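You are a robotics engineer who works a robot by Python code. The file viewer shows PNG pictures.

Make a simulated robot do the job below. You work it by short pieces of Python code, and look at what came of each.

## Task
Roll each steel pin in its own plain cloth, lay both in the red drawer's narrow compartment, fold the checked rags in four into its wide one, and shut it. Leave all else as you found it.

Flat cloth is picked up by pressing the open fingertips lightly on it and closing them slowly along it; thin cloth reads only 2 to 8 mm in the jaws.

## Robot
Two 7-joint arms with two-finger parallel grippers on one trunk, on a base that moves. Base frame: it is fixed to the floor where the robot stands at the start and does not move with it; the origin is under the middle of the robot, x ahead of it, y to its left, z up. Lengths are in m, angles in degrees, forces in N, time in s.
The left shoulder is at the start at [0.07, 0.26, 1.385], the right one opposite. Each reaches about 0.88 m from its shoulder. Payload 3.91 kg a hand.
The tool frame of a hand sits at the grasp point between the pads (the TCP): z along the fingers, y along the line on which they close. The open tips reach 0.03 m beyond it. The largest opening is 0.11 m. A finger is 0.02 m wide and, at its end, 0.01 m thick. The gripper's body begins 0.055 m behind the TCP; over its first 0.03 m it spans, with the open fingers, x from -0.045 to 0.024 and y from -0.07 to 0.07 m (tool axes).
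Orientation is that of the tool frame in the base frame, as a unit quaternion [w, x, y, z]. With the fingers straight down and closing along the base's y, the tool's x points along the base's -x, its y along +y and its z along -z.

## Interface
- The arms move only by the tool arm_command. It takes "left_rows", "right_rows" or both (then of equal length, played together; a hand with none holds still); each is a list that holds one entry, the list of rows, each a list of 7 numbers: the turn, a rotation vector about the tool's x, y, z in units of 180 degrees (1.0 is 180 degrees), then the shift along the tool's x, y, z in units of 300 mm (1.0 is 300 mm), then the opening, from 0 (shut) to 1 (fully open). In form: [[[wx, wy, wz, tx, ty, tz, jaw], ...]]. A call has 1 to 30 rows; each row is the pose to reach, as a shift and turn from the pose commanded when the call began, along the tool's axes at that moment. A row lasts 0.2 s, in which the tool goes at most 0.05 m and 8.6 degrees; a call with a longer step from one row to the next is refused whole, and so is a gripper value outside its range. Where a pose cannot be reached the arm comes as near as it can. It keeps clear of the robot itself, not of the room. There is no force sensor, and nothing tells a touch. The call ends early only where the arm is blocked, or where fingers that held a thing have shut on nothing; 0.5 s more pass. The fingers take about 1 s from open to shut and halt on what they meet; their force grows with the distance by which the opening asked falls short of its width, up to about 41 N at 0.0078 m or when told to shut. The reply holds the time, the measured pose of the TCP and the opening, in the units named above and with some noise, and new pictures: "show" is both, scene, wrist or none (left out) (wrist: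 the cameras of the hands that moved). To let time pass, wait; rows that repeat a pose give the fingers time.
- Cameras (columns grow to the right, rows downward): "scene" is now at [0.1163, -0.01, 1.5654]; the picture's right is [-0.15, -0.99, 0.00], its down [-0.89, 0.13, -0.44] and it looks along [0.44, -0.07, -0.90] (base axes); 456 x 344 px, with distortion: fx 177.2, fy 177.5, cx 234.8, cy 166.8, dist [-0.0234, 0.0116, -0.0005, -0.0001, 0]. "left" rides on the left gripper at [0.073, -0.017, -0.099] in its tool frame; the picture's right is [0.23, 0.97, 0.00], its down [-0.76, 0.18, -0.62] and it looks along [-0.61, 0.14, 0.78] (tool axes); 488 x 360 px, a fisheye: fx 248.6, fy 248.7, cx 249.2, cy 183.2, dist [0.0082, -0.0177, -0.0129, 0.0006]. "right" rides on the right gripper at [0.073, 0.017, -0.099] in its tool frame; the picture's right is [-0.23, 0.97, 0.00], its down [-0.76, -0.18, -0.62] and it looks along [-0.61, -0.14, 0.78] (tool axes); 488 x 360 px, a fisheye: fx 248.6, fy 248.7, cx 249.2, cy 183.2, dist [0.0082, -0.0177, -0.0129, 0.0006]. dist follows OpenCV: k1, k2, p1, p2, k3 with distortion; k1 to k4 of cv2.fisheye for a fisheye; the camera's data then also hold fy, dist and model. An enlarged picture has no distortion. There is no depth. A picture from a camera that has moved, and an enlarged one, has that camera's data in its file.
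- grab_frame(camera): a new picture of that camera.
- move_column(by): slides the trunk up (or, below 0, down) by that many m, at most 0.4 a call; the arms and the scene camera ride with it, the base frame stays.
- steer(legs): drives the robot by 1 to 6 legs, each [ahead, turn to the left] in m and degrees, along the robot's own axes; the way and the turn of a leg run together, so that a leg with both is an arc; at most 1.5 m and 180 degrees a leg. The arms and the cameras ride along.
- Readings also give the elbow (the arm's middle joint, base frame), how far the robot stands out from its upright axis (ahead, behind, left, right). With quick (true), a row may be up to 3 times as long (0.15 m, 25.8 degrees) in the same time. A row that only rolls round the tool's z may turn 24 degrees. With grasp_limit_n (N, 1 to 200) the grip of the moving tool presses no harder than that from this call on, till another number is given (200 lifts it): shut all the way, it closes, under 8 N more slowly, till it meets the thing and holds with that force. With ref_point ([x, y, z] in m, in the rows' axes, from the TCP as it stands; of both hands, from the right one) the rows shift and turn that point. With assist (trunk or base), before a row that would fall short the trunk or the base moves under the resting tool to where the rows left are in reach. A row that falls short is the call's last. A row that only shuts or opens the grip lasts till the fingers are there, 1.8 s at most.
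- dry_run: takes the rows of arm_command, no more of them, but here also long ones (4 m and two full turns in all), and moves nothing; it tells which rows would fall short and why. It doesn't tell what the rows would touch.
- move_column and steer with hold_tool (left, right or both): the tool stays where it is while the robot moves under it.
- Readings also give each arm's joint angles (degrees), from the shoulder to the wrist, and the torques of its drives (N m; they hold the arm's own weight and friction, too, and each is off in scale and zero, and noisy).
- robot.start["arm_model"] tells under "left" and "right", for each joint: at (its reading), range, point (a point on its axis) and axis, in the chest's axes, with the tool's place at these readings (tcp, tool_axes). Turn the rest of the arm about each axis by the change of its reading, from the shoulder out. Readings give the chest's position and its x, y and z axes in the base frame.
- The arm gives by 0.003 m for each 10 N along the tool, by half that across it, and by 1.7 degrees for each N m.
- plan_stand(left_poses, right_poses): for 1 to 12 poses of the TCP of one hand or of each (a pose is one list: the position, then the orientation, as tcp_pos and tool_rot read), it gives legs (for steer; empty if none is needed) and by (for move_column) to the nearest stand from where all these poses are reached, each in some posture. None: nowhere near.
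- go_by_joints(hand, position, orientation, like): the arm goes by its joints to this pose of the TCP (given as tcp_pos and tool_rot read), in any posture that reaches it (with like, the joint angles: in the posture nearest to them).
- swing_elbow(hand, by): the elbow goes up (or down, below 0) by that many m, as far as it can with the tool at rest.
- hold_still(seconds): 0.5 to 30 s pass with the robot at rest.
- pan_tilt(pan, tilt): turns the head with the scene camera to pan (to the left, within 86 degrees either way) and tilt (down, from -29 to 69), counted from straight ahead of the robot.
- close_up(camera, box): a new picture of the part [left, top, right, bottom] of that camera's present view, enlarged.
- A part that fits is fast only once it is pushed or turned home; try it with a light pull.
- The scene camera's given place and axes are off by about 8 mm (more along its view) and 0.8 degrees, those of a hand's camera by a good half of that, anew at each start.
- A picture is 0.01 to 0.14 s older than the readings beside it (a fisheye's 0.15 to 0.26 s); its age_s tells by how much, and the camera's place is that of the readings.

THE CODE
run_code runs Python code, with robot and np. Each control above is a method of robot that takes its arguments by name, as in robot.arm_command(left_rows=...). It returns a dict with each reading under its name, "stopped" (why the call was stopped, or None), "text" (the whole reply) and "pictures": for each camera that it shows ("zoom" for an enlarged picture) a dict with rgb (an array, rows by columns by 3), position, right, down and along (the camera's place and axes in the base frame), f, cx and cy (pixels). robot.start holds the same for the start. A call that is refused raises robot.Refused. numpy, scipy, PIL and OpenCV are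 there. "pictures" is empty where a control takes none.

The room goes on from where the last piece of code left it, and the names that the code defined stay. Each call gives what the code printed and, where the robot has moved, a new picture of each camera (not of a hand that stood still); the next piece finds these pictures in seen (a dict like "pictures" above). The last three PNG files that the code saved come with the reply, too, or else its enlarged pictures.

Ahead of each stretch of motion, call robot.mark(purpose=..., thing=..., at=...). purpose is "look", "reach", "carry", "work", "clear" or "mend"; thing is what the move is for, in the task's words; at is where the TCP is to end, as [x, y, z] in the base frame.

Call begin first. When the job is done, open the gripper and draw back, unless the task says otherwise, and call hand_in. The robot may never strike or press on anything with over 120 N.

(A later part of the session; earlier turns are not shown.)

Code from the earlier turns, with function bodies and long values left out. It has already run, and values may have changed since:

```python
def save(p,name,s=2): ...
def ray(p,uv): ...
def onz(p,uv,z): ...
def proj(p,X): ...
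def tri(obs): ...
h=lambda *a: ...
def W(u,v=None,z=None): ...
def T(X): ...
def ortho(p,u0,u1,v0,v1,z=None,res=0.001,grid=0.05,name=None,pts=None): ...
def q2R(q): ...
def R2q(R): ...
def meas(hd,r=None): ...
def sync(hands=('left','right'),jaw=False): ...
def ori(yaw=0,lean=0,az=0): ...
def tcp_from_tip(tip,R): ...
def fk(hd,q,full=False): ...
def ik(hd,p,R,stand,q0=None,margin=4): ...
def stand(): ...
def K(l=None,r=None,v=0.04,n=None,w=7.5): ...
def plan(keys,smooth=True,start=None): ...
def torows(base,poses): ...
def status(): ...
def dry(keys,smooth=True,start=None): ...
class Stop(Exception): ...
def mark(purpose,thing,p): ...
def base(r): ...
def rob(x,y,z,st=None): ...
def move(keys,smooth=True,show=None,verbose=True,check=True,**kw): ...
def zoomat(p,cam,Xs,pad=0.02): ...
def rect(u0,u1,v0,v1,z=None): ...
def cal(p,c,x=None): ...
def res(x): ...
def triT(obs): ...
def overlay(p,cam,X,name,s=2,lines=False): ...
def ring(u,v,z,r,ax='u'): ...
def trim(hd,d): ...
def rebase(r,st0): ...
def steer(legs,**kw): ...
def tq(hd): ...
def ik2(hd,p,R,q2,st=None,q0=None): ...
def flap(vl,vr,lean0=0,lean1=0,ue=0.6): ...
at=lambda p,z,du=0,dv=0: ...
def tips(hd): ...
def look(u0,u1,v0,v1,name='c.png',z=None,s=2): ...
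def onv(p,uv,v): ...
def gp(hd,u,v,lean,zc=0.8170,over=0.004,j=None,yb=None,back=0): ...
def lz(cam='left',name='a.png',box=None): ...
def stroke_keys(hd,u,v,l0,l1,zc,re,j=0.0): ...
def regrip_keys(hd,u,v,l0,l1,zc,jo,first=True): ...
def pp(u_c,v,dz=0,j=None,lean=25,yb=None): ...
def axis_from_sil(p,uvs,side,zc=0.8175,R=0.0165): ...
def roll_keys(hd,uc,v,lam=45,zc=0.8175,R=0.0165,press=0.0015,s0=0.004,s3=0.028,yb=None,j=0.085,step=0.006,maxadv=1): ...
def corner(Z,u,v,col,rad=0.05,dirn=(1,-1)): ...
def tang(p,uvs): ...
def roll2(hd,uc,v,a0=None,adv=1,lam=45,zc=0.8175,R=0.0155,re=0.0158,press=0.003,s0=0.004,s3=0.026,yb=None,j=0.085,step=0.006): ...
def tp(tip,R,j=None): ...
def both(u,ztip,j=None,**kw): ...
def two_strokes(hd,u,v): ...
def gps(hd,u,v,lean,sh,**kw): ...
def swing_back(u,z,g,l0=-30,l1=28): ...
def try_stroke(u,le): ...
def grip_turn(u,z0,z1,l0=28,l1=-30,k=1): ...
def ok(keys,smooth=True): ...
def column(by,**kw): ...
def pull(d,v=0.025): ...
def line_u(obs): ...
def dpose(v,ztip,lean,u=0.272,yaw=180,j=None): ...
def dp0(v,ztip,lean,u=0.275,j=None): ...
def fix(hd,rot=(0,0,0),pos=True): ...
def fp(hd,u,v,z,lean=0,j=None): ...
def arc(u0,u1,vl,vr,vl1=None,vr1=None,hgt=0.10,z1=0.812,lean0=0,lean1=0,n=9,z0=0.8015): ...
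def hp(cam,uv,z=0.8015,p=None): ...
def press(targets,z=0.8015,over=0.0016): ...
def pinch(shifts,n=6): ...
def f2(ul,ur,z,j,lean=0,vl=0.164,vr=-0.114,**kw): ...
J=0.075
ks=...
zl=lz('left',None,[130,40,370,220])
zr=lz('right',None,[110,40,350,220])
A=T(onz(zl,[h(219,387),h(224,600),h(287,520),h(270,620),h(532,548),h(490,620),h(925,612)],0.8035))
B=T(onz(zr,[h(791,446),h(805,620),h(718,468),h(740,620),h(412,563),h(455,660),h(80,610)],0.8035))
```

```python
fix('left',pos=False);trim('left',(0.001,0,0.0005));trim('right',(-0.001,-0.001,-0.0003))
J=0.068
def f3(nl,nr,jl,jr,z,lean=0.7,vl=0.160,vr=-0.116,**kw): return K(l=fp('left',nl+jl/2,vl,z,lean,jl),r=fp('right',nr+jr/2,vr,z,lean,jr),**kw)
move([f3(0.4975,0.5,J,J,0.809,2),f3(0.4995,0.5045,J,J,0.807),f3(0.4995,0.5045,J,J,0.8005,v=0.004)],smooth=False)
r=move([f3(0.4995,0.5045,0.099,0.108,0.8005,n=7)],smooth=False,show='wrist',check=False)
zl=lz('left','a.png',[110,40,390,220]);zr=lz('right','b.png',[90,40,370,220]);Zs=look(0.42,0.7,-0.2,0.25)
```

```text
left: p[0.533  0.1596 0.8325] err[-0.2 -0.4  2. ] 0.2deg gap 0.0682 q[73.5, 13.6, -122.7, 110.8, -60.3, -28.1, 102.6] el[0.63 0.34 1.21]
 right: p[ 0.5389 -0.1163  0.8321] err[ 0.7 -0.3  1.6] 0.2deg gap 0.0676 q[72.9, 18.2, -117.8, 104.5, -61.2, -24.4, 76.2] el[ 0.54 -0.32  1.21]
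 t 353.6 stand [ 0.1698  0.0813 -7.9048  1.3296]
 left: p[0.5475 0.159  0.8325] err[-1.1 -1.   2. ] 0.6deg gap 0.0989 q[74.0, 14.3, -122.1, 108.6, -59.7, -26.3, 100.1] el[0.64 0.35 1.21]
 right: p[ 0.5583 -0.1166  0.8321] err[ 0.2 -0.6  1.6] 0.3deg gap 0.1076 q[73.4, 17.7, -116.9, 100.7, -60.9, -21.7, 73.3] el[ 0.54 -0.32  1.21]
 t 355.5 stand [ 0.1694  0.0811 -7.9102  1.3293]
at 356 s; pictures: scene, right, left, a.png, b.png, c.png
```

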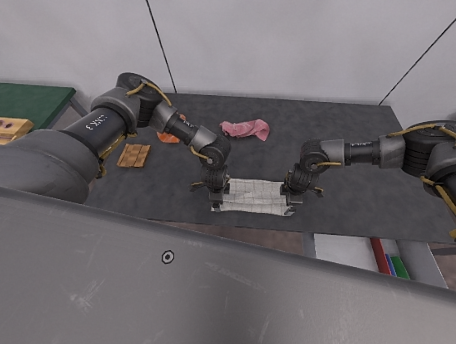

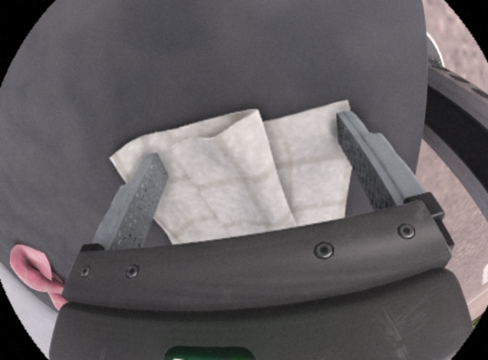

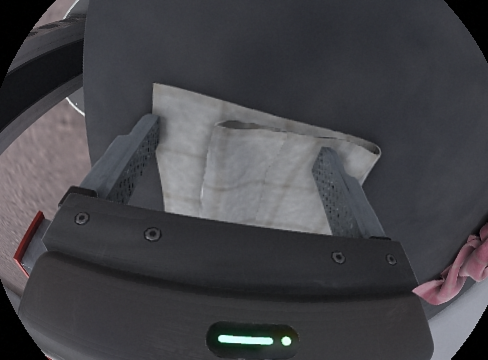

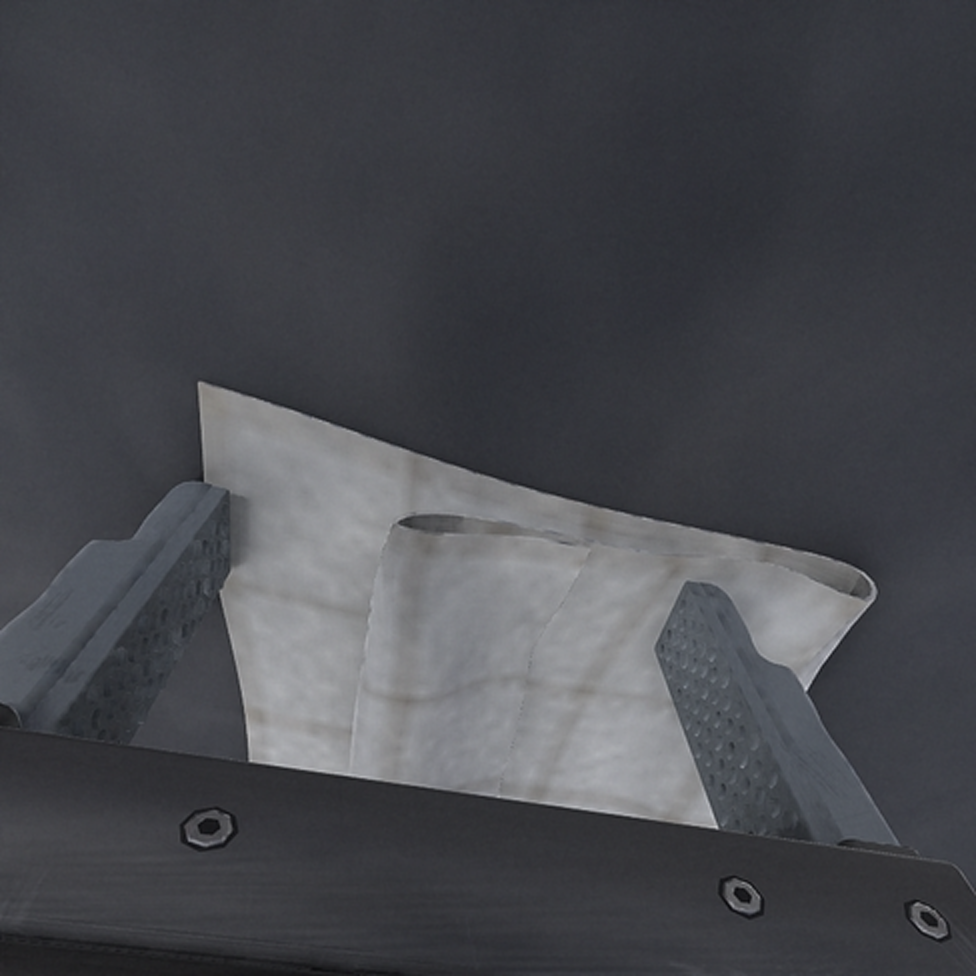

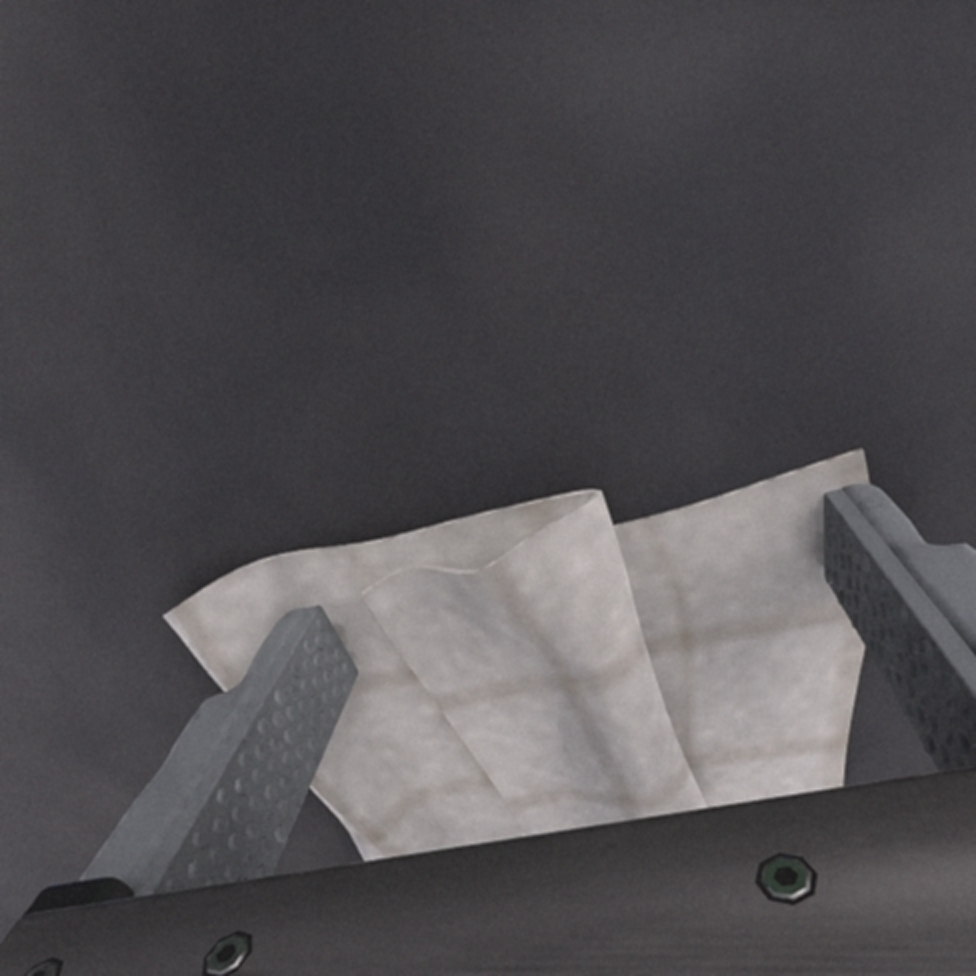

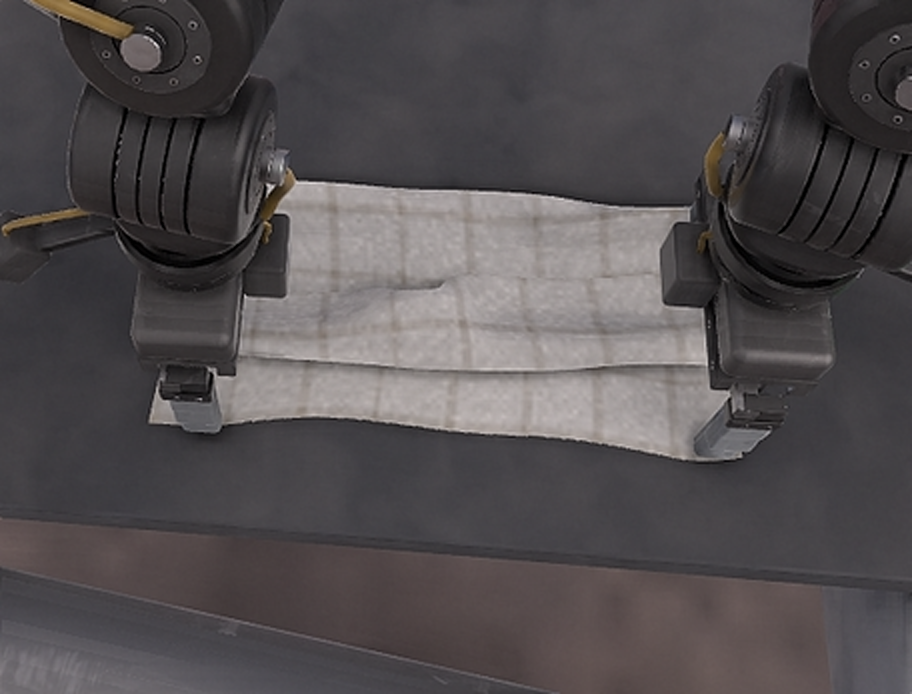

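```python
status()
```

```text
 left: p[0.5475 0.159  0.8325] err[-1.1 -1.   2. ] 0.6deg gap 0.0989 q[74.0, 14.3, -122.1, 108.6, -59.7, -26.3, 100.1] el[0.64 0.35 1.21]
 right: p[ 0.5583 -0.1166  0.8321] err[ 0.2 -0.6  1.6] 0.3deg gap 0.1076 q[73.4, 17.7, -116.9, 100.7, -60.9, -21.7, 73.3] el[ 0.54 -0.32  1.21]
 t 355.5 stand [ 0.1694  0.0811 -7.9102  1.3293]
at 356 s; pictures: none, as the robot has not moved
```

```python
Zs=look(0.44,0.75,-0.22,0.28,name='c.png')
zl=lz('left','a.png');zr=lz('right','b.png')
```

```text
at 356 s; pictures: c.png, a.png, b.png
```

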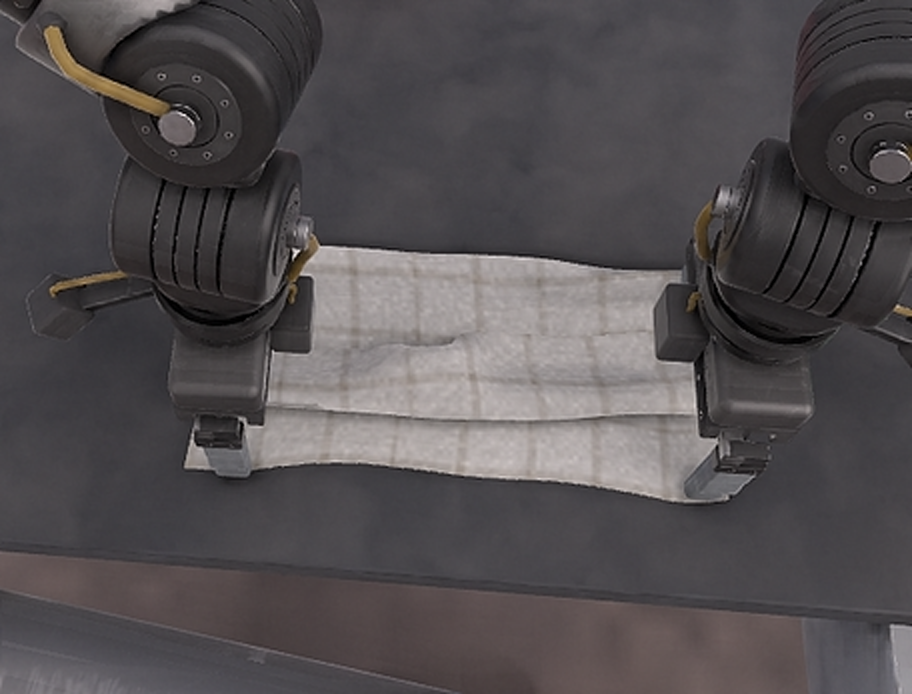

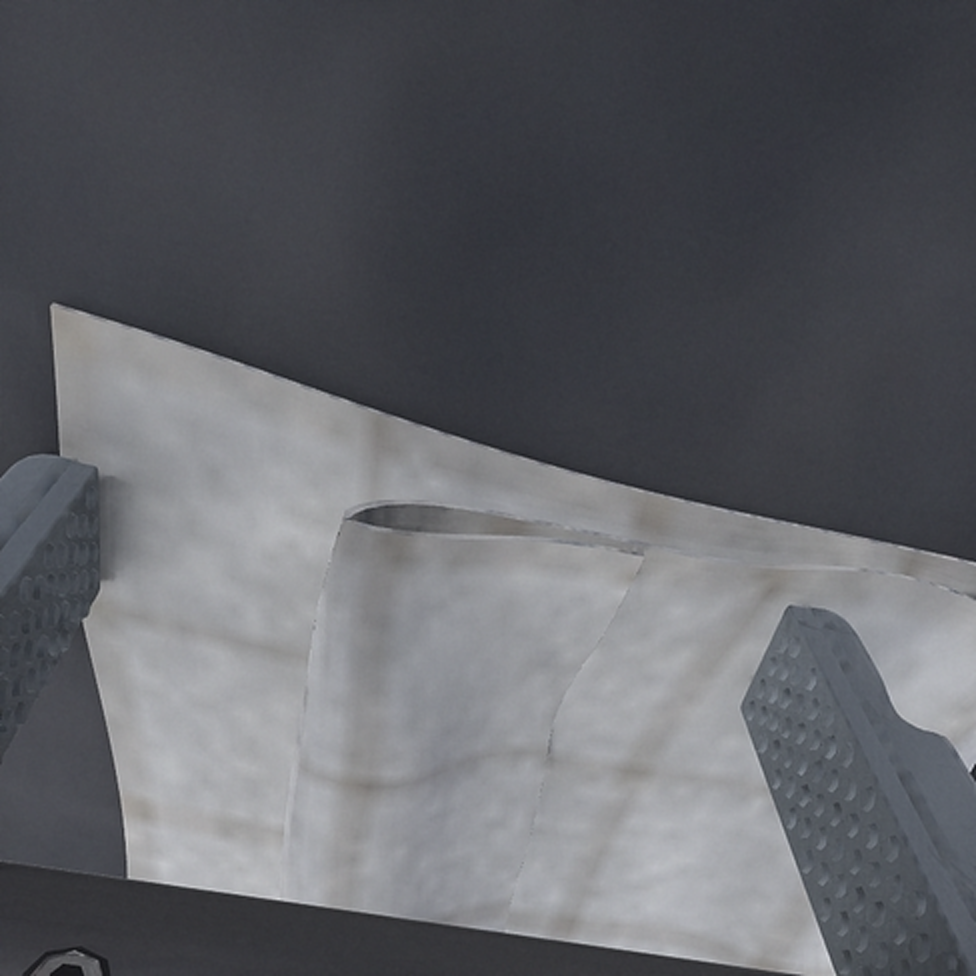

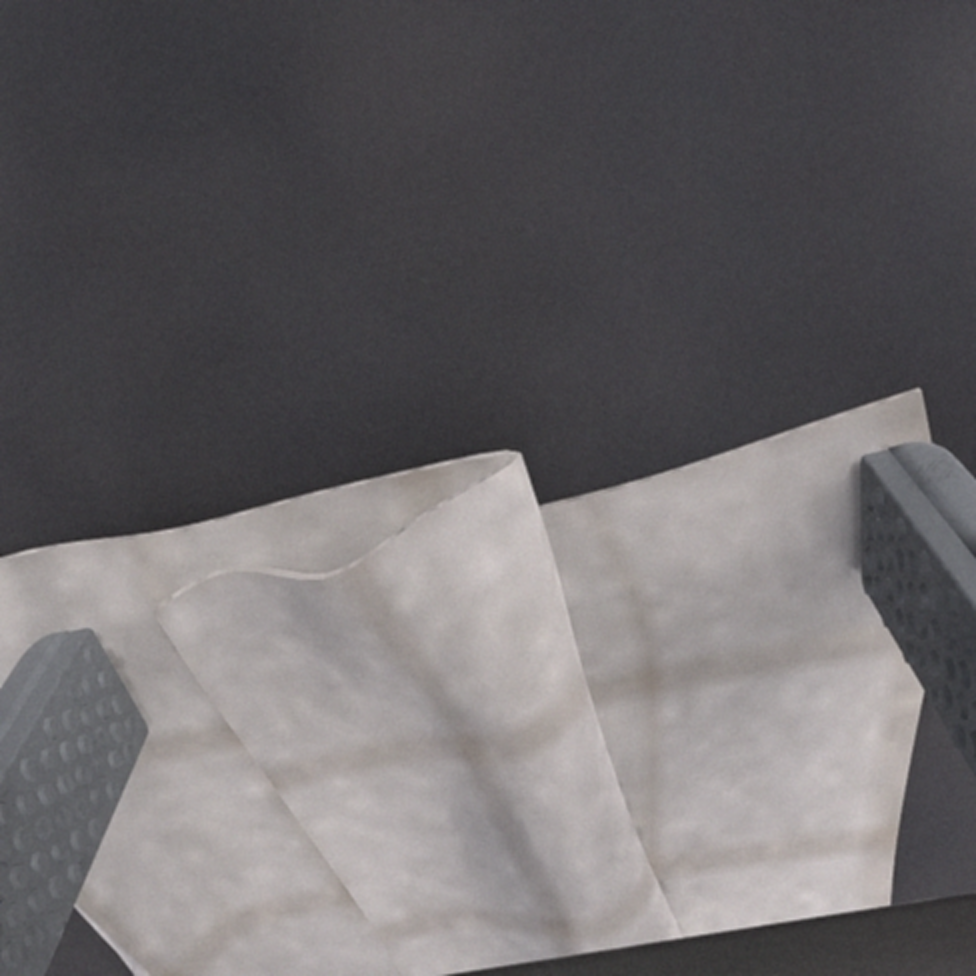

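```python
print(zl['rgb'].shape,zr['rgb'].shape)
f=lambda Z,uv,z=0.803:T(onz(Z,uv,z)).round(4)
for nm,uv in [('bot corner',(52,303)),('bot hem',(85,620)),('bot hem2',(127,875)),('crease',(345,518)),('crease2',(285,895)),('hem',(643,555)),('hem1',(565,692)),('hem2',(508,930)),('nearf',(101,470)),('nearf2',(101,578)),('farf',(790,606)),('farf2',(742,707))]:
    print('L',nm,f(zl,uv))
for nm,uv in [('bot corner',(919,388)),('bot hem',(924,690)),('bot hem2',(892,905)),('crease',(519,453)),('crease2',(680,930)),('hem',(158,605)),('hem1',(265,772)),('hem2',(370,920)),('nearf',(862,458)),('nearf2',(862,570)),('farf',(92,630)),('farf2',(150,728))]:
    print('R',nm,f(zr,uv))
ortho(Zs,0.44,0.72,-0.2,0.26,z=0.803,res=0.0005,name='c.png');
```

```text
(488, 488, 3) (488, 488, 3)
L bot corner [[0.4971 0.1478 0.803 ]]
L bot hem [[ 0.5139 -0.0479  0.803 ]]
L bot hem2 [[ 0.6103 -0.8888  0.803 ]]
L crease [[0.6195 0.0659 0.803 ]]
L crease2 [[ 0.9364 -1.1131  0.803 ]]
L hem [[0.7707 0.067  0.803 ]]
L hem1 [[ 0.8407 -0.0921  0.803 ]]
L hem2 [[ 1.9259 -1.9207  0.803 ]]
L nearf [[0.5153 0.076  0.803 ]]
L nearf2 [[ 0.5198 -0.0034  0.803 ]]
L farf [[0.889  0.0395 0.803 ]]
L farf2 [[ 0.9937 -0.0947  0.803 ]]
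R bot corner [[ 0.3517 -0.0351  0.803 ]]
R bot hem [[0.2076 0.2508 0.803 ]]
R bot hem2 [[-0.3163  1.4014  0.803 ]]
R crease [[ 0.4743 -0.0323  0.803 ]]
R crease2 [[-0.0824  1.8594  0.803 ]]
R hem [[0.6405 0.0439 0.803 ]]
R hem1 [[0.6472 0.3388 0.803 ]]
R hem2 [[0.6514 1.5297 0.803 ]]
R nearf [[ 0.3526 -0.0012  0.803 ]]
R nearf2 [[0.3146 0.0847 0.803 ]]
R farf [[0.6846 0.0618 0.803 ]]
R farf2 [[0.7069 0.2137 0.803 ]]
at 356 s; pictures: c.png
```

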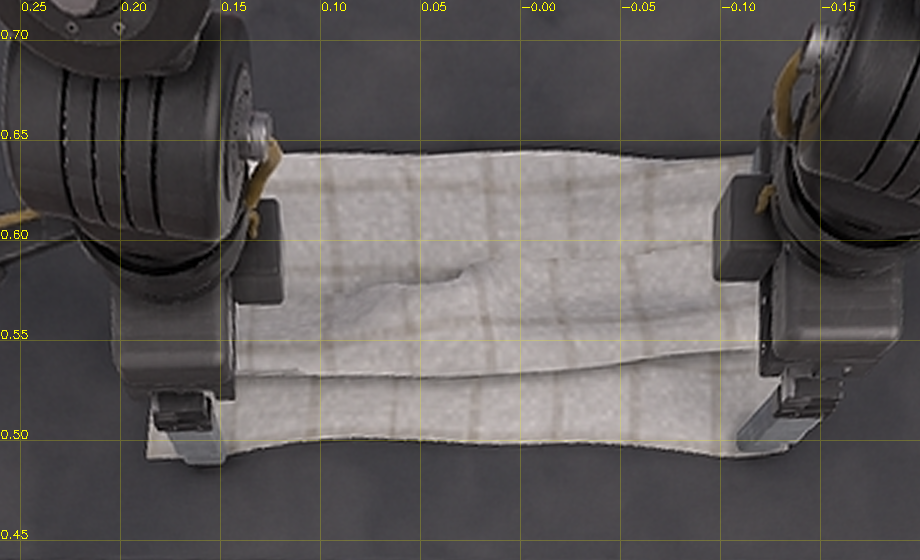

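```python
f=lambda Z,uv,z=0.803:T(onz(Z,h(*uv),z)).round(4)
for nm,uv in [('bot corner',(52,303)),('bot hem',(85,620)),('bot hem2',(127,875)),('crease',(345,518)),('crease2',(285,895)),('hem',(643,555)),('hem1',(565,692)),('hem2',(508,930)),('nearf',(101,470)),('nearf2',(101,578)),('farf',(790,606)),('farf2',(742,707))]:
    print('L',nm,f(zl,uv))
for nm,uv in [('bot corner',(919,388)),('bot hem',(924,690)),('bot hem2',(892,905)),('crease',(519,453)),('crease2',(680,930)),('hem',(158,605)),('hem1',(265,772)),('hem2',(370,920)),('nearf',(862,458)),('nearf2',(862,570)),('farf',(92,630)),('farf2',(150,728))]:
    print('R',nm,f(zr,uv))
```

```text
L bot corner [[0.4911 0.1895 0.803 ]]
L bot hem [[0.4944 0.1447 0.803 ]]
L bot hem2 [[0.5011 0.0912 0.803 ]]
L crease [[0.5297 0.1694 0.803 ]]
L crease2 [[0.5296 0.0919 0.803 ]]
L hem [[0.5723 0.173  0.803 ]]
L hem1 [[0.5679 0.1474 0.803 ]]
L hem2 [[0.5727 0.091  0.803 ]]
L nearf [[0.4967 0.1691 0.803 ]]
L nearf2 [[0.4967 0.1524 0.803 ]]
L farf [[0.5966 0.1698 0.803 ]]
L farf2 [[0.5967 0.1507 0.803 ]]
R bot corner [[ 0.4979 -0.134   0.803 ]]
R bot hem [[ 0.4959 -0.0866  0.803 ]]
R bot hem2 [[ 0.5001 -0.0386  0.803 ]]
R crease [[ 0.5482 -0.1374  0.803 ]]
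R crease2 [[ 0.5385 -0.0406  0.803 ]]
R hem [[ 0.6039 -0.1274  0.803 ]]
R hem1 [[ 0.6003 -0.0944  0.803 ]]
R hem2 [[ 0.5943 -0.0564  0.803 ]]
R nearf [[ 0.5049 -0.1264  0.803 ]]
R nearf2 [[ 0.505  -0.1097  0.803 ]]
R farf [[ 0.6152 -0.1258  0.803 ]]
R farf2 [[ 0.6147 -0.1071  0.803 ]]
at 356 s; pictures: none, as the robot has not moved
```

```python
mark('mend','white checked rag',(0.577,0.16,0.832))
move([f3(0.4995,0.5045,0.099,0.108,0.814,0.7,n=1),
      f3(0.5695,0.6005,0.015,0.015,0.816,-2.0,vl=0.158,n=6),
      f3(0.5695,0.6005,0.015,0.015,0.806,-2.0,vl=0.158,n=2),
      f3(0.5695,0.6005,0.015,0.015,0.8012,-2.0,vl=0.158,n=2)],smooth=False)
zl=lz('left','a.png');zr=lz('right','b.png')
```

```text
left: p[0.5777 0.1576 0.8339] err[-0.3 -0.4  2.7] 0.4deg gap 0.0152 q[75.6, 15.1, -121.5, 102.8, -57.8, -19.2, 93.7] el[0.64 0.35 1.22]
 right: p[ 0.609  -0.1161  0.8332] err[-0.  -0.1  2. ] 0.4deg gap 0.0143 q[75.1, 14.4, -116.5, 88.3, -60.4, -11.9, 65.9] el[ 0.55 -0.3   1.22]
 t 358.1 stand [ 0.1694  0.0811 -7.9102  1.3295]
at 358 s; pictures: scene, right, left, a.png, b.png
```

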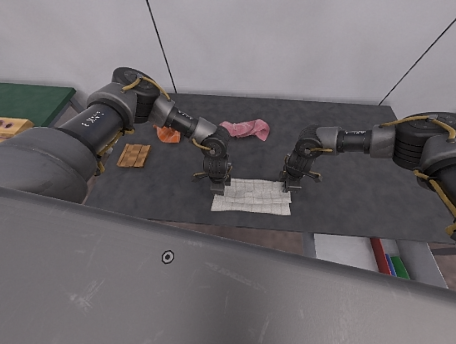

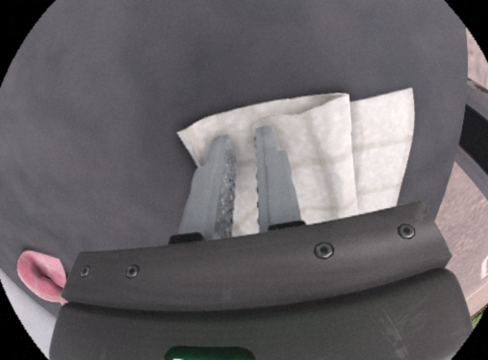

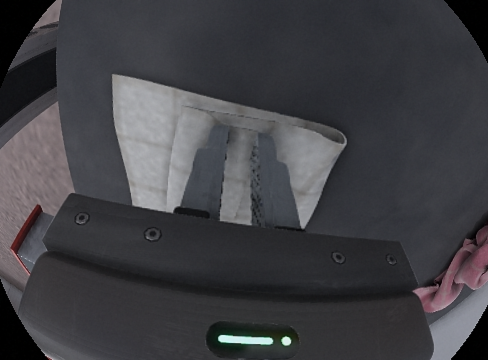

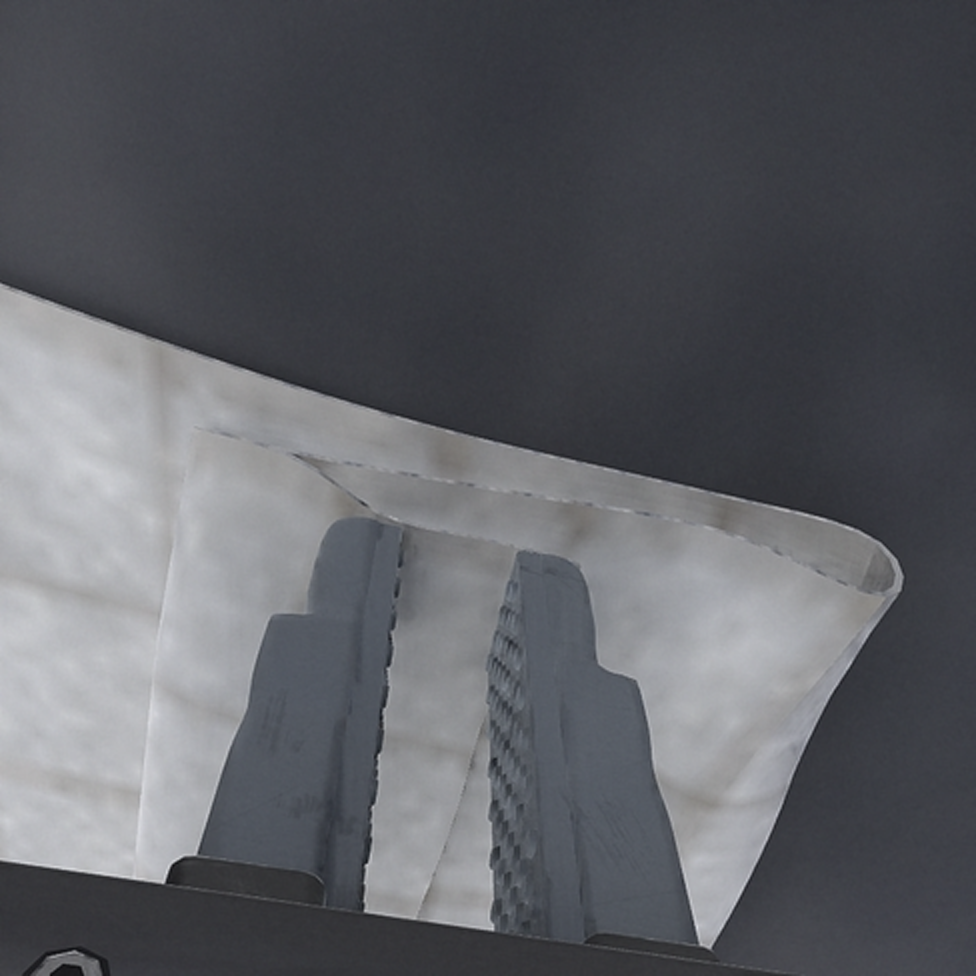

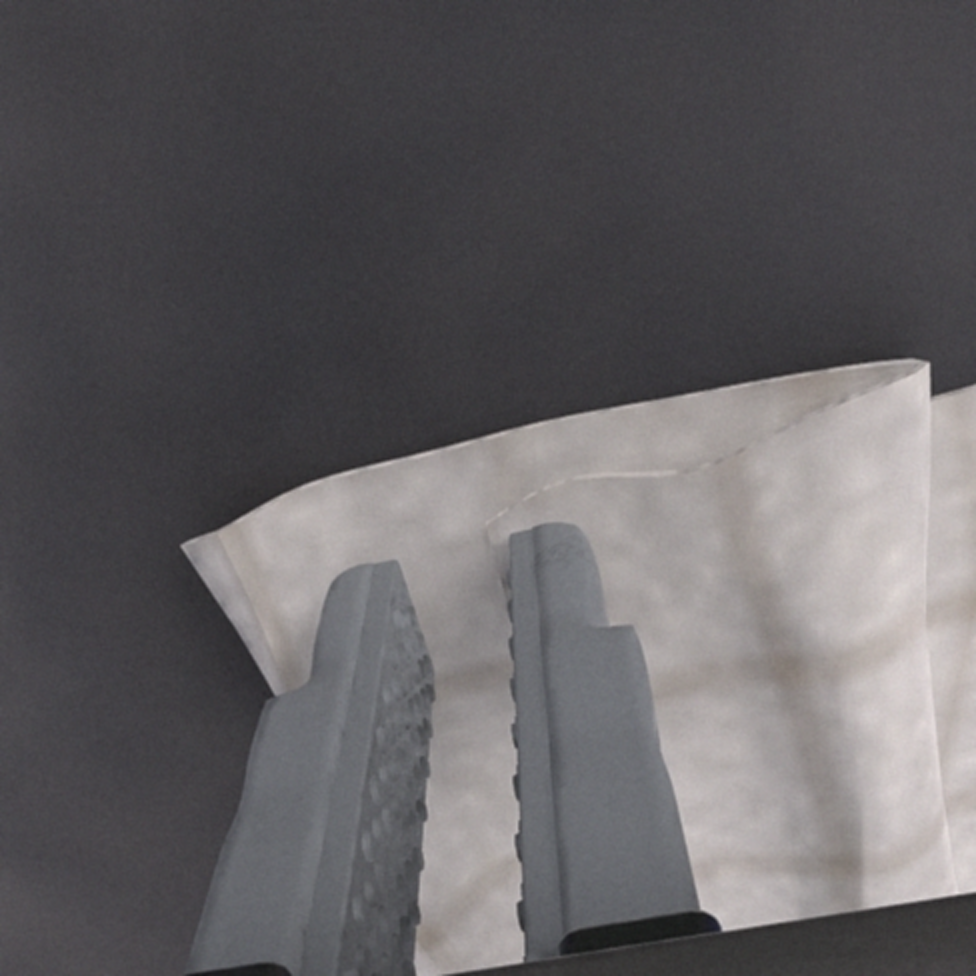

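```python
for nm,uv in [('crease',(197,428)),('crease2',(137,878)),('edge',(390,522)),('edge2',(520,548)),('hem1',(485,720)),('hem2',(420,915)),('farf',(520,552)),('farf2',(488,660)),('nearf',(403,528)),('main',(900,585)),('main2',(712,945))]:
    print('L',nm,f(zl,uv))
z2=lz('left','a.png',[205,105,295,195])
Zs=look(0.44,0.75,-0.22,0.28,name=None);ortho(Zs,0.44,0.72,-0.2,0.26,z=0.803,res=0.0005,name='c.png');
```

```text
L crease [[0.5375 0.1753 0.803 ]]
L crease2 [[0.5308 0.0862 0.803 ]]
L edge [[0.565  0.1679 0.803 ]]
L edge2 [[0.584  0.1683 0.803 ]]
L hem1 [[0.586  0.1371 0.803 ]]
L hem2 [[0.5842 0.089  0.803 ]]
L farf [[0.5842 0.1676 0.803 ]]
L farf2 [[0.5838 0.1486 0.803 ]]
L nearf [[0.567  0.1674 0.803 ]]
L main [[0.6398 0.1754 0.803 ]]
L main2 [[0.6415 0.0944 0.803 ]]
at 358 s; pictures: a.png, c.png
```

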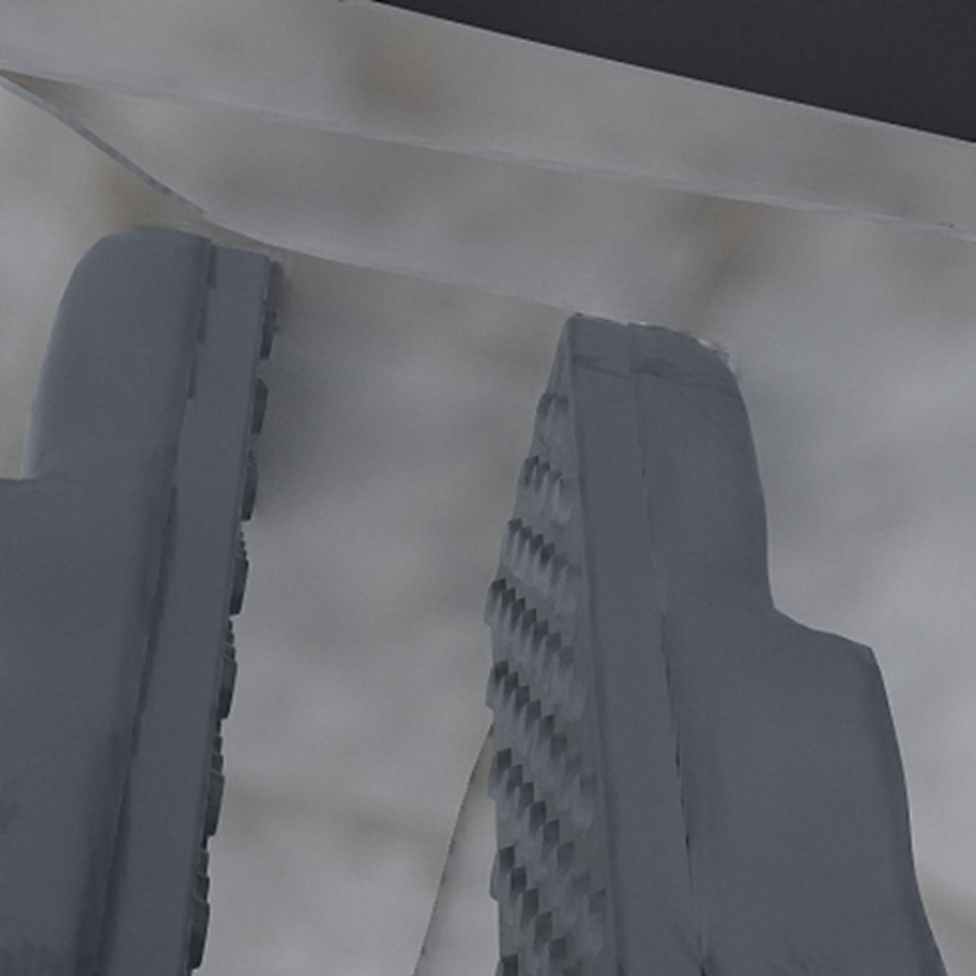

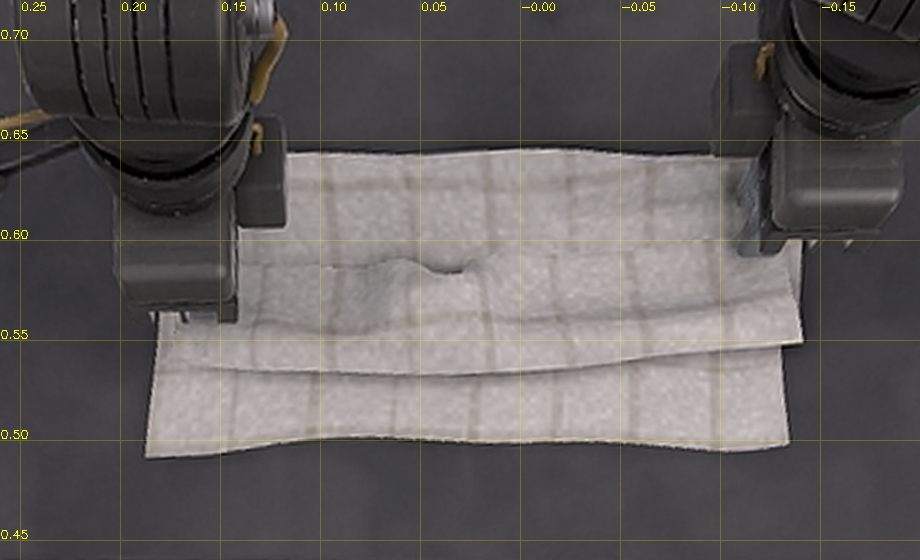

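```python
move([f3(0.5695,0.6005,0.015,0.015,0.8012,-2.0,vl=0.158,n=1)][:0]+[
      K(l=fp('left',0.577,0.158,0.812,-2,0.015),n=2),K(l=fp('left',0.5995,0.157,0.812,-2,0.015),n=2),
      K(l=fp('left',0.5995,0.157,0.805,-2,0.015),n=1),K(l=fp('left',0.5995,0.157,0.8015,-2,0.015),n=2)],smooth=False)
z2=lz('left','a.png',[195,95,305,205]);z3=lz('right','b.png',[195,95,305,205])
```

```text
left: p[0.6002 0.1566 0.8335] err[-0.3 -0.4  2. ] 0.4deg gap 0.0152 q[76.0, 15.3, -120.6, 98.7, -57.6, -16.5, 89.8] el[0.64 0.35 1.22]
 right: p[ 0.609  -0.1161  0.8333] err[-0.  -0.1  2.1] 0.4deg gap 0.0143 q[75.2, 14.4, -116.5, 88.4, -60.4, -11.9, 66.0] el[ 0.55 -0.3   1.22]
 t 360.1 stand [ 0.1695  0.0812 -7.9048  1.3294]
at 360 s; pictures: scene, left, a.png, b.png
```

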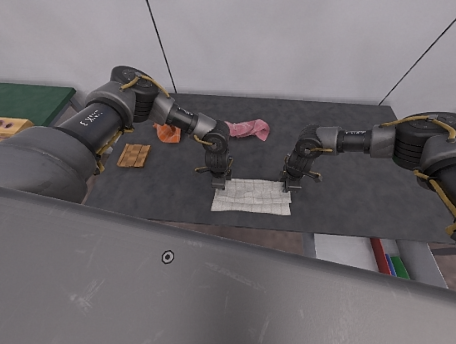

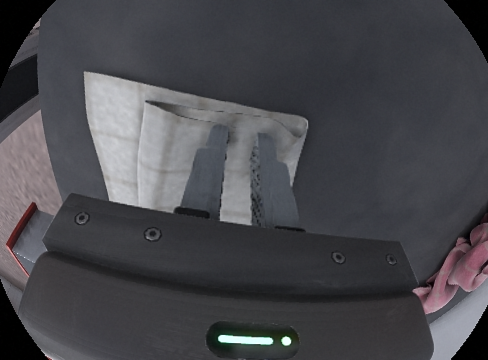

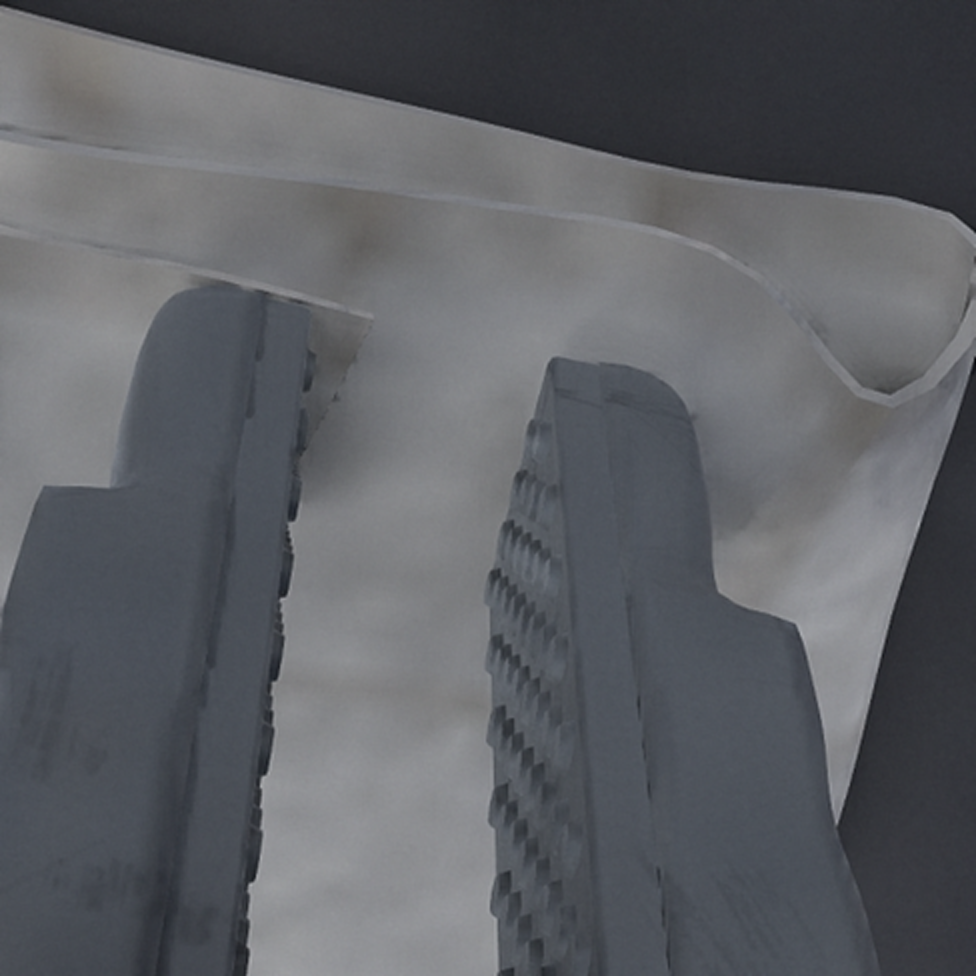

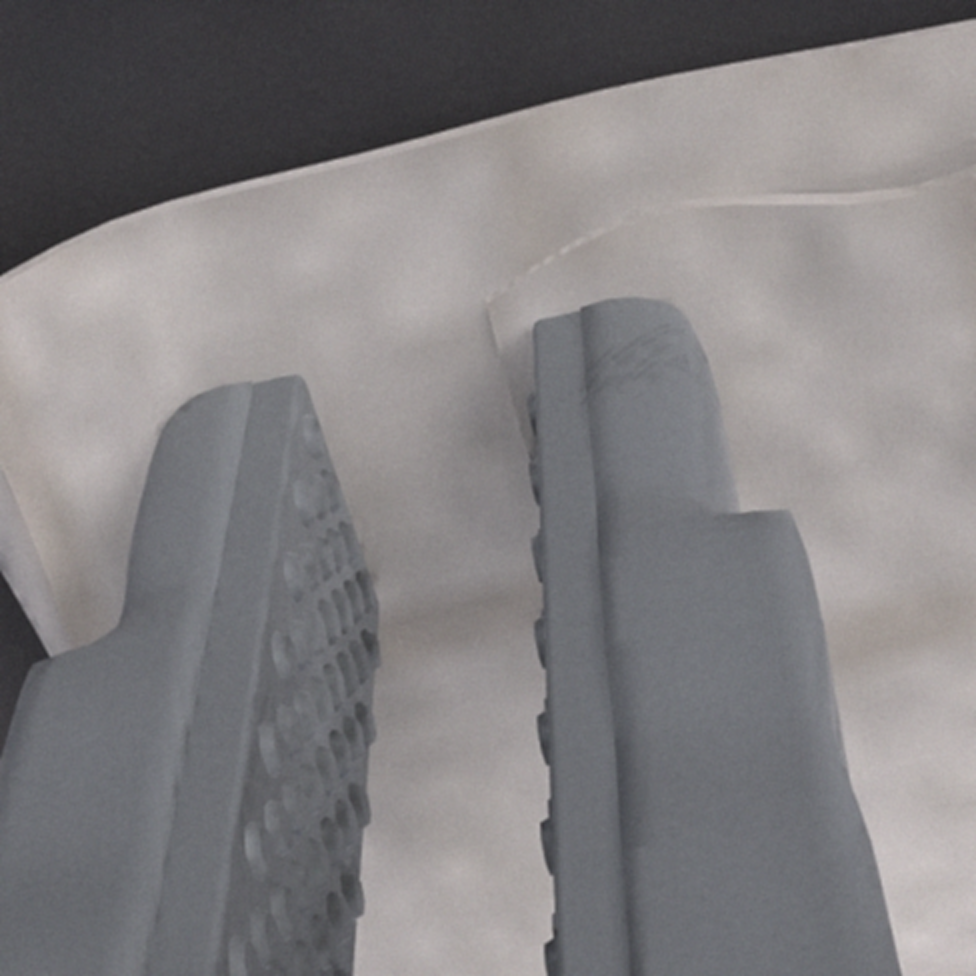

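```python
def f4(j,dz=0.0008,z=0.8015,**kw):
    le=-np.degrees(np.arctan(dz/(j+0.01)))
    return K(l=fp('left',0.607-j/2,0.157,z,le,j),r=fp('right',0.6155-j/2,-0.116,z-0.0002,le,j),**kw)
move([f4(0.03,n=2),f4(0.05,n=2),f4(0.07,n=2)],smooth=False)
zl=lz('left','a.png');zr=lz('right','b.png')
Zs=look(0.44,0.75,-0.22,0.28,name=None);ortho(Zs,0.44,0.72,-0.2,0.26,z=0.803,res=0.0005,name='c.png');
```

```text
left: p[0.5727 0.1566 0.8336] err[ 0.4 -0.4  2.1] 0.2deg gap 0.0694 q[74.9, 15.1, -120.8, 104.2, -58.9, -21.7, 94.9] el[0.64 0.35 1.22]
 right: p[ 0.583  -0.1154  0.8332] err[2.2 0.6 1.9] 0.2deg gap 0.0698 q[74.3, 16.5, -116.5, 95.4, -60.4, -17.2, 69.7] el[ 0.54 -0.31  1.22]
 t 361.7 stand [ 0.1701  0.0812 -7.9048  1.3292]
at 362 s; pictures: scene, right, left, a.png, b.png, c.png
```

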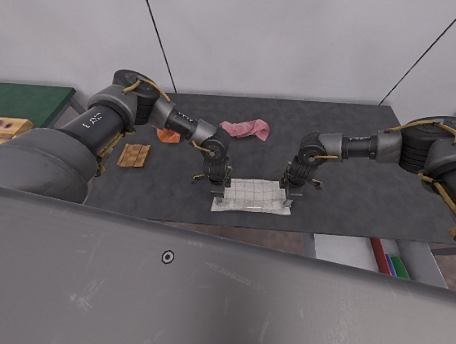

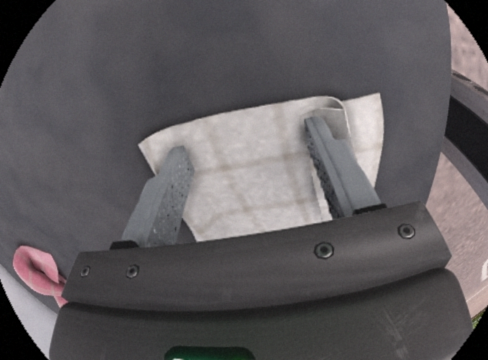

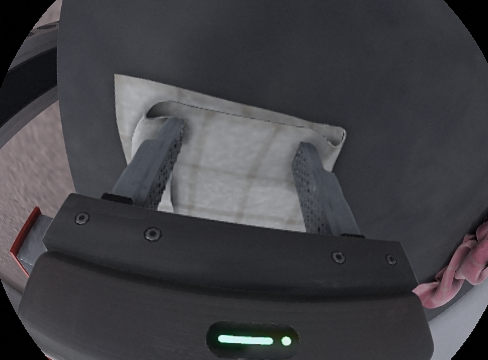

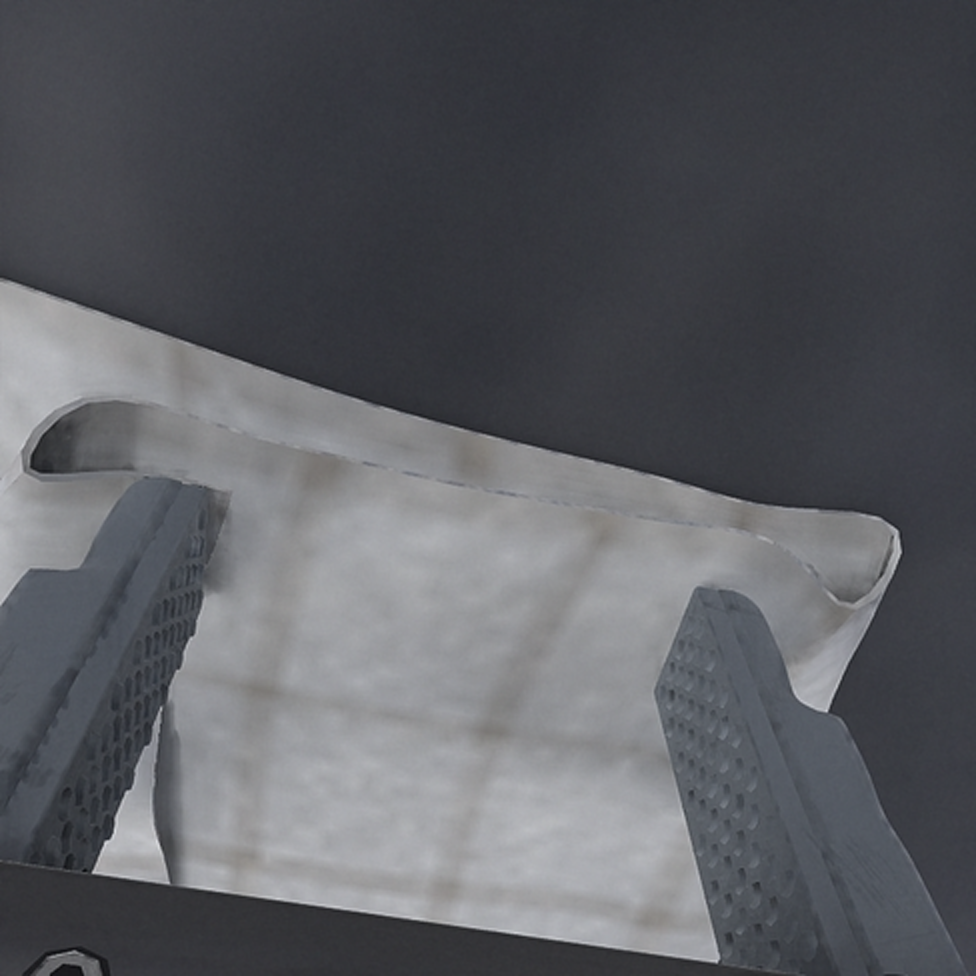

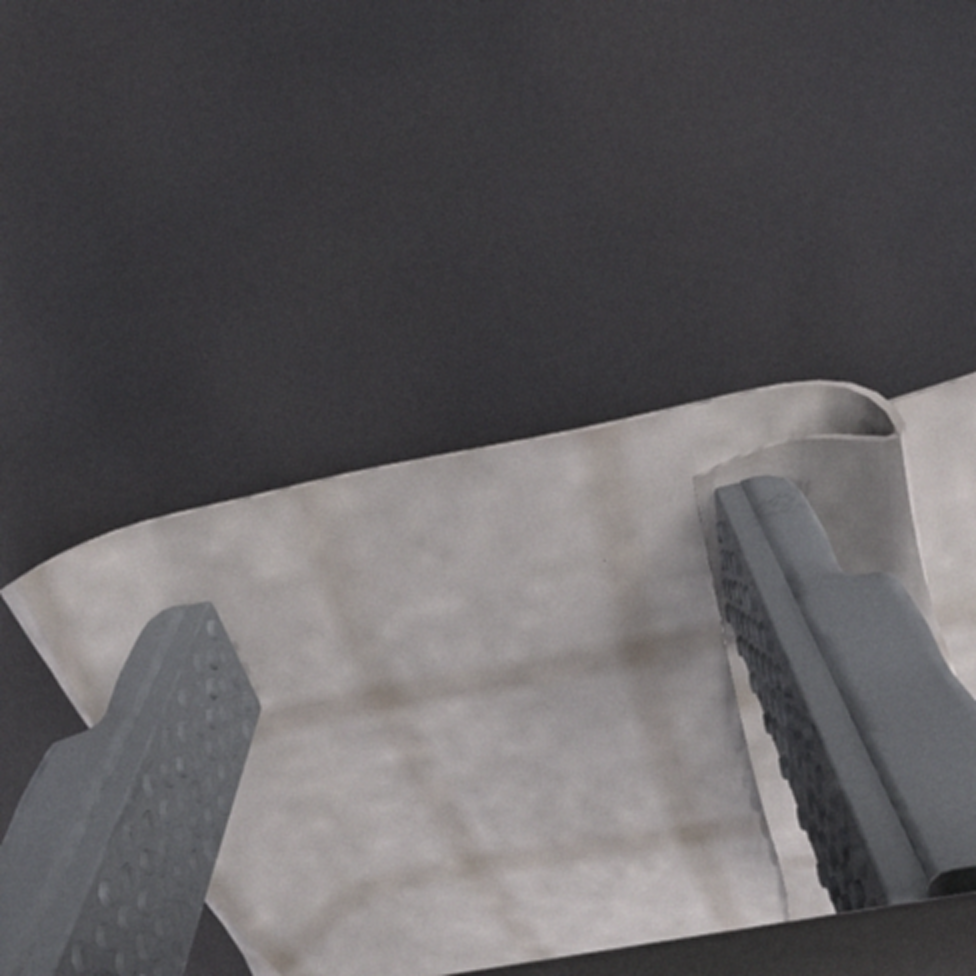

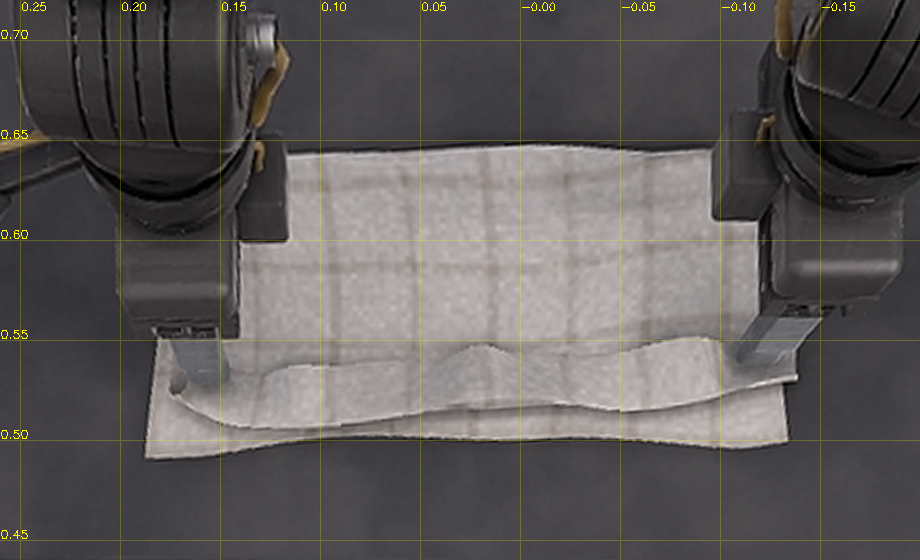

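```python
move([f4(0.09,n=2),f4(0.11,n=3)],smooth=False)
zl=lz('left','a.png',[110,40,310,220]);zr=lz('right','b.png',[200,40,400,220])
Zs=look(0.44,0.75,-0.22,0.28,name=None);ortho(Zs,0.44,0.72,-0.2,0.26,z=0.803,res=0.0005,name='c.png');
```

```text
left: p[0.553  0.1566 0.8335] err[ 0.8 -0.4  2. ] 0.3deg gap 0.1094 q[74.6, 14.1, -122.1, 107.4, -59.2, -24.3, 98.9] el[0.64 0.35 1.22]
 right: p[ 0.5624 -0.1158  0.8326] err[1.7 0.2 1.3] 0.5deg gap 0.1097 q[73.5, 17.6, -116.8, 99.8, -60.7, -20.7, 72.4] el[ 0.54 -0.32  1.21]
 t 363.1 stand [ 0.1704  0.0812 -7.9048  1.3296]
at 363 s; pictures: scene, right, left, a.png, b.png, c.png
```

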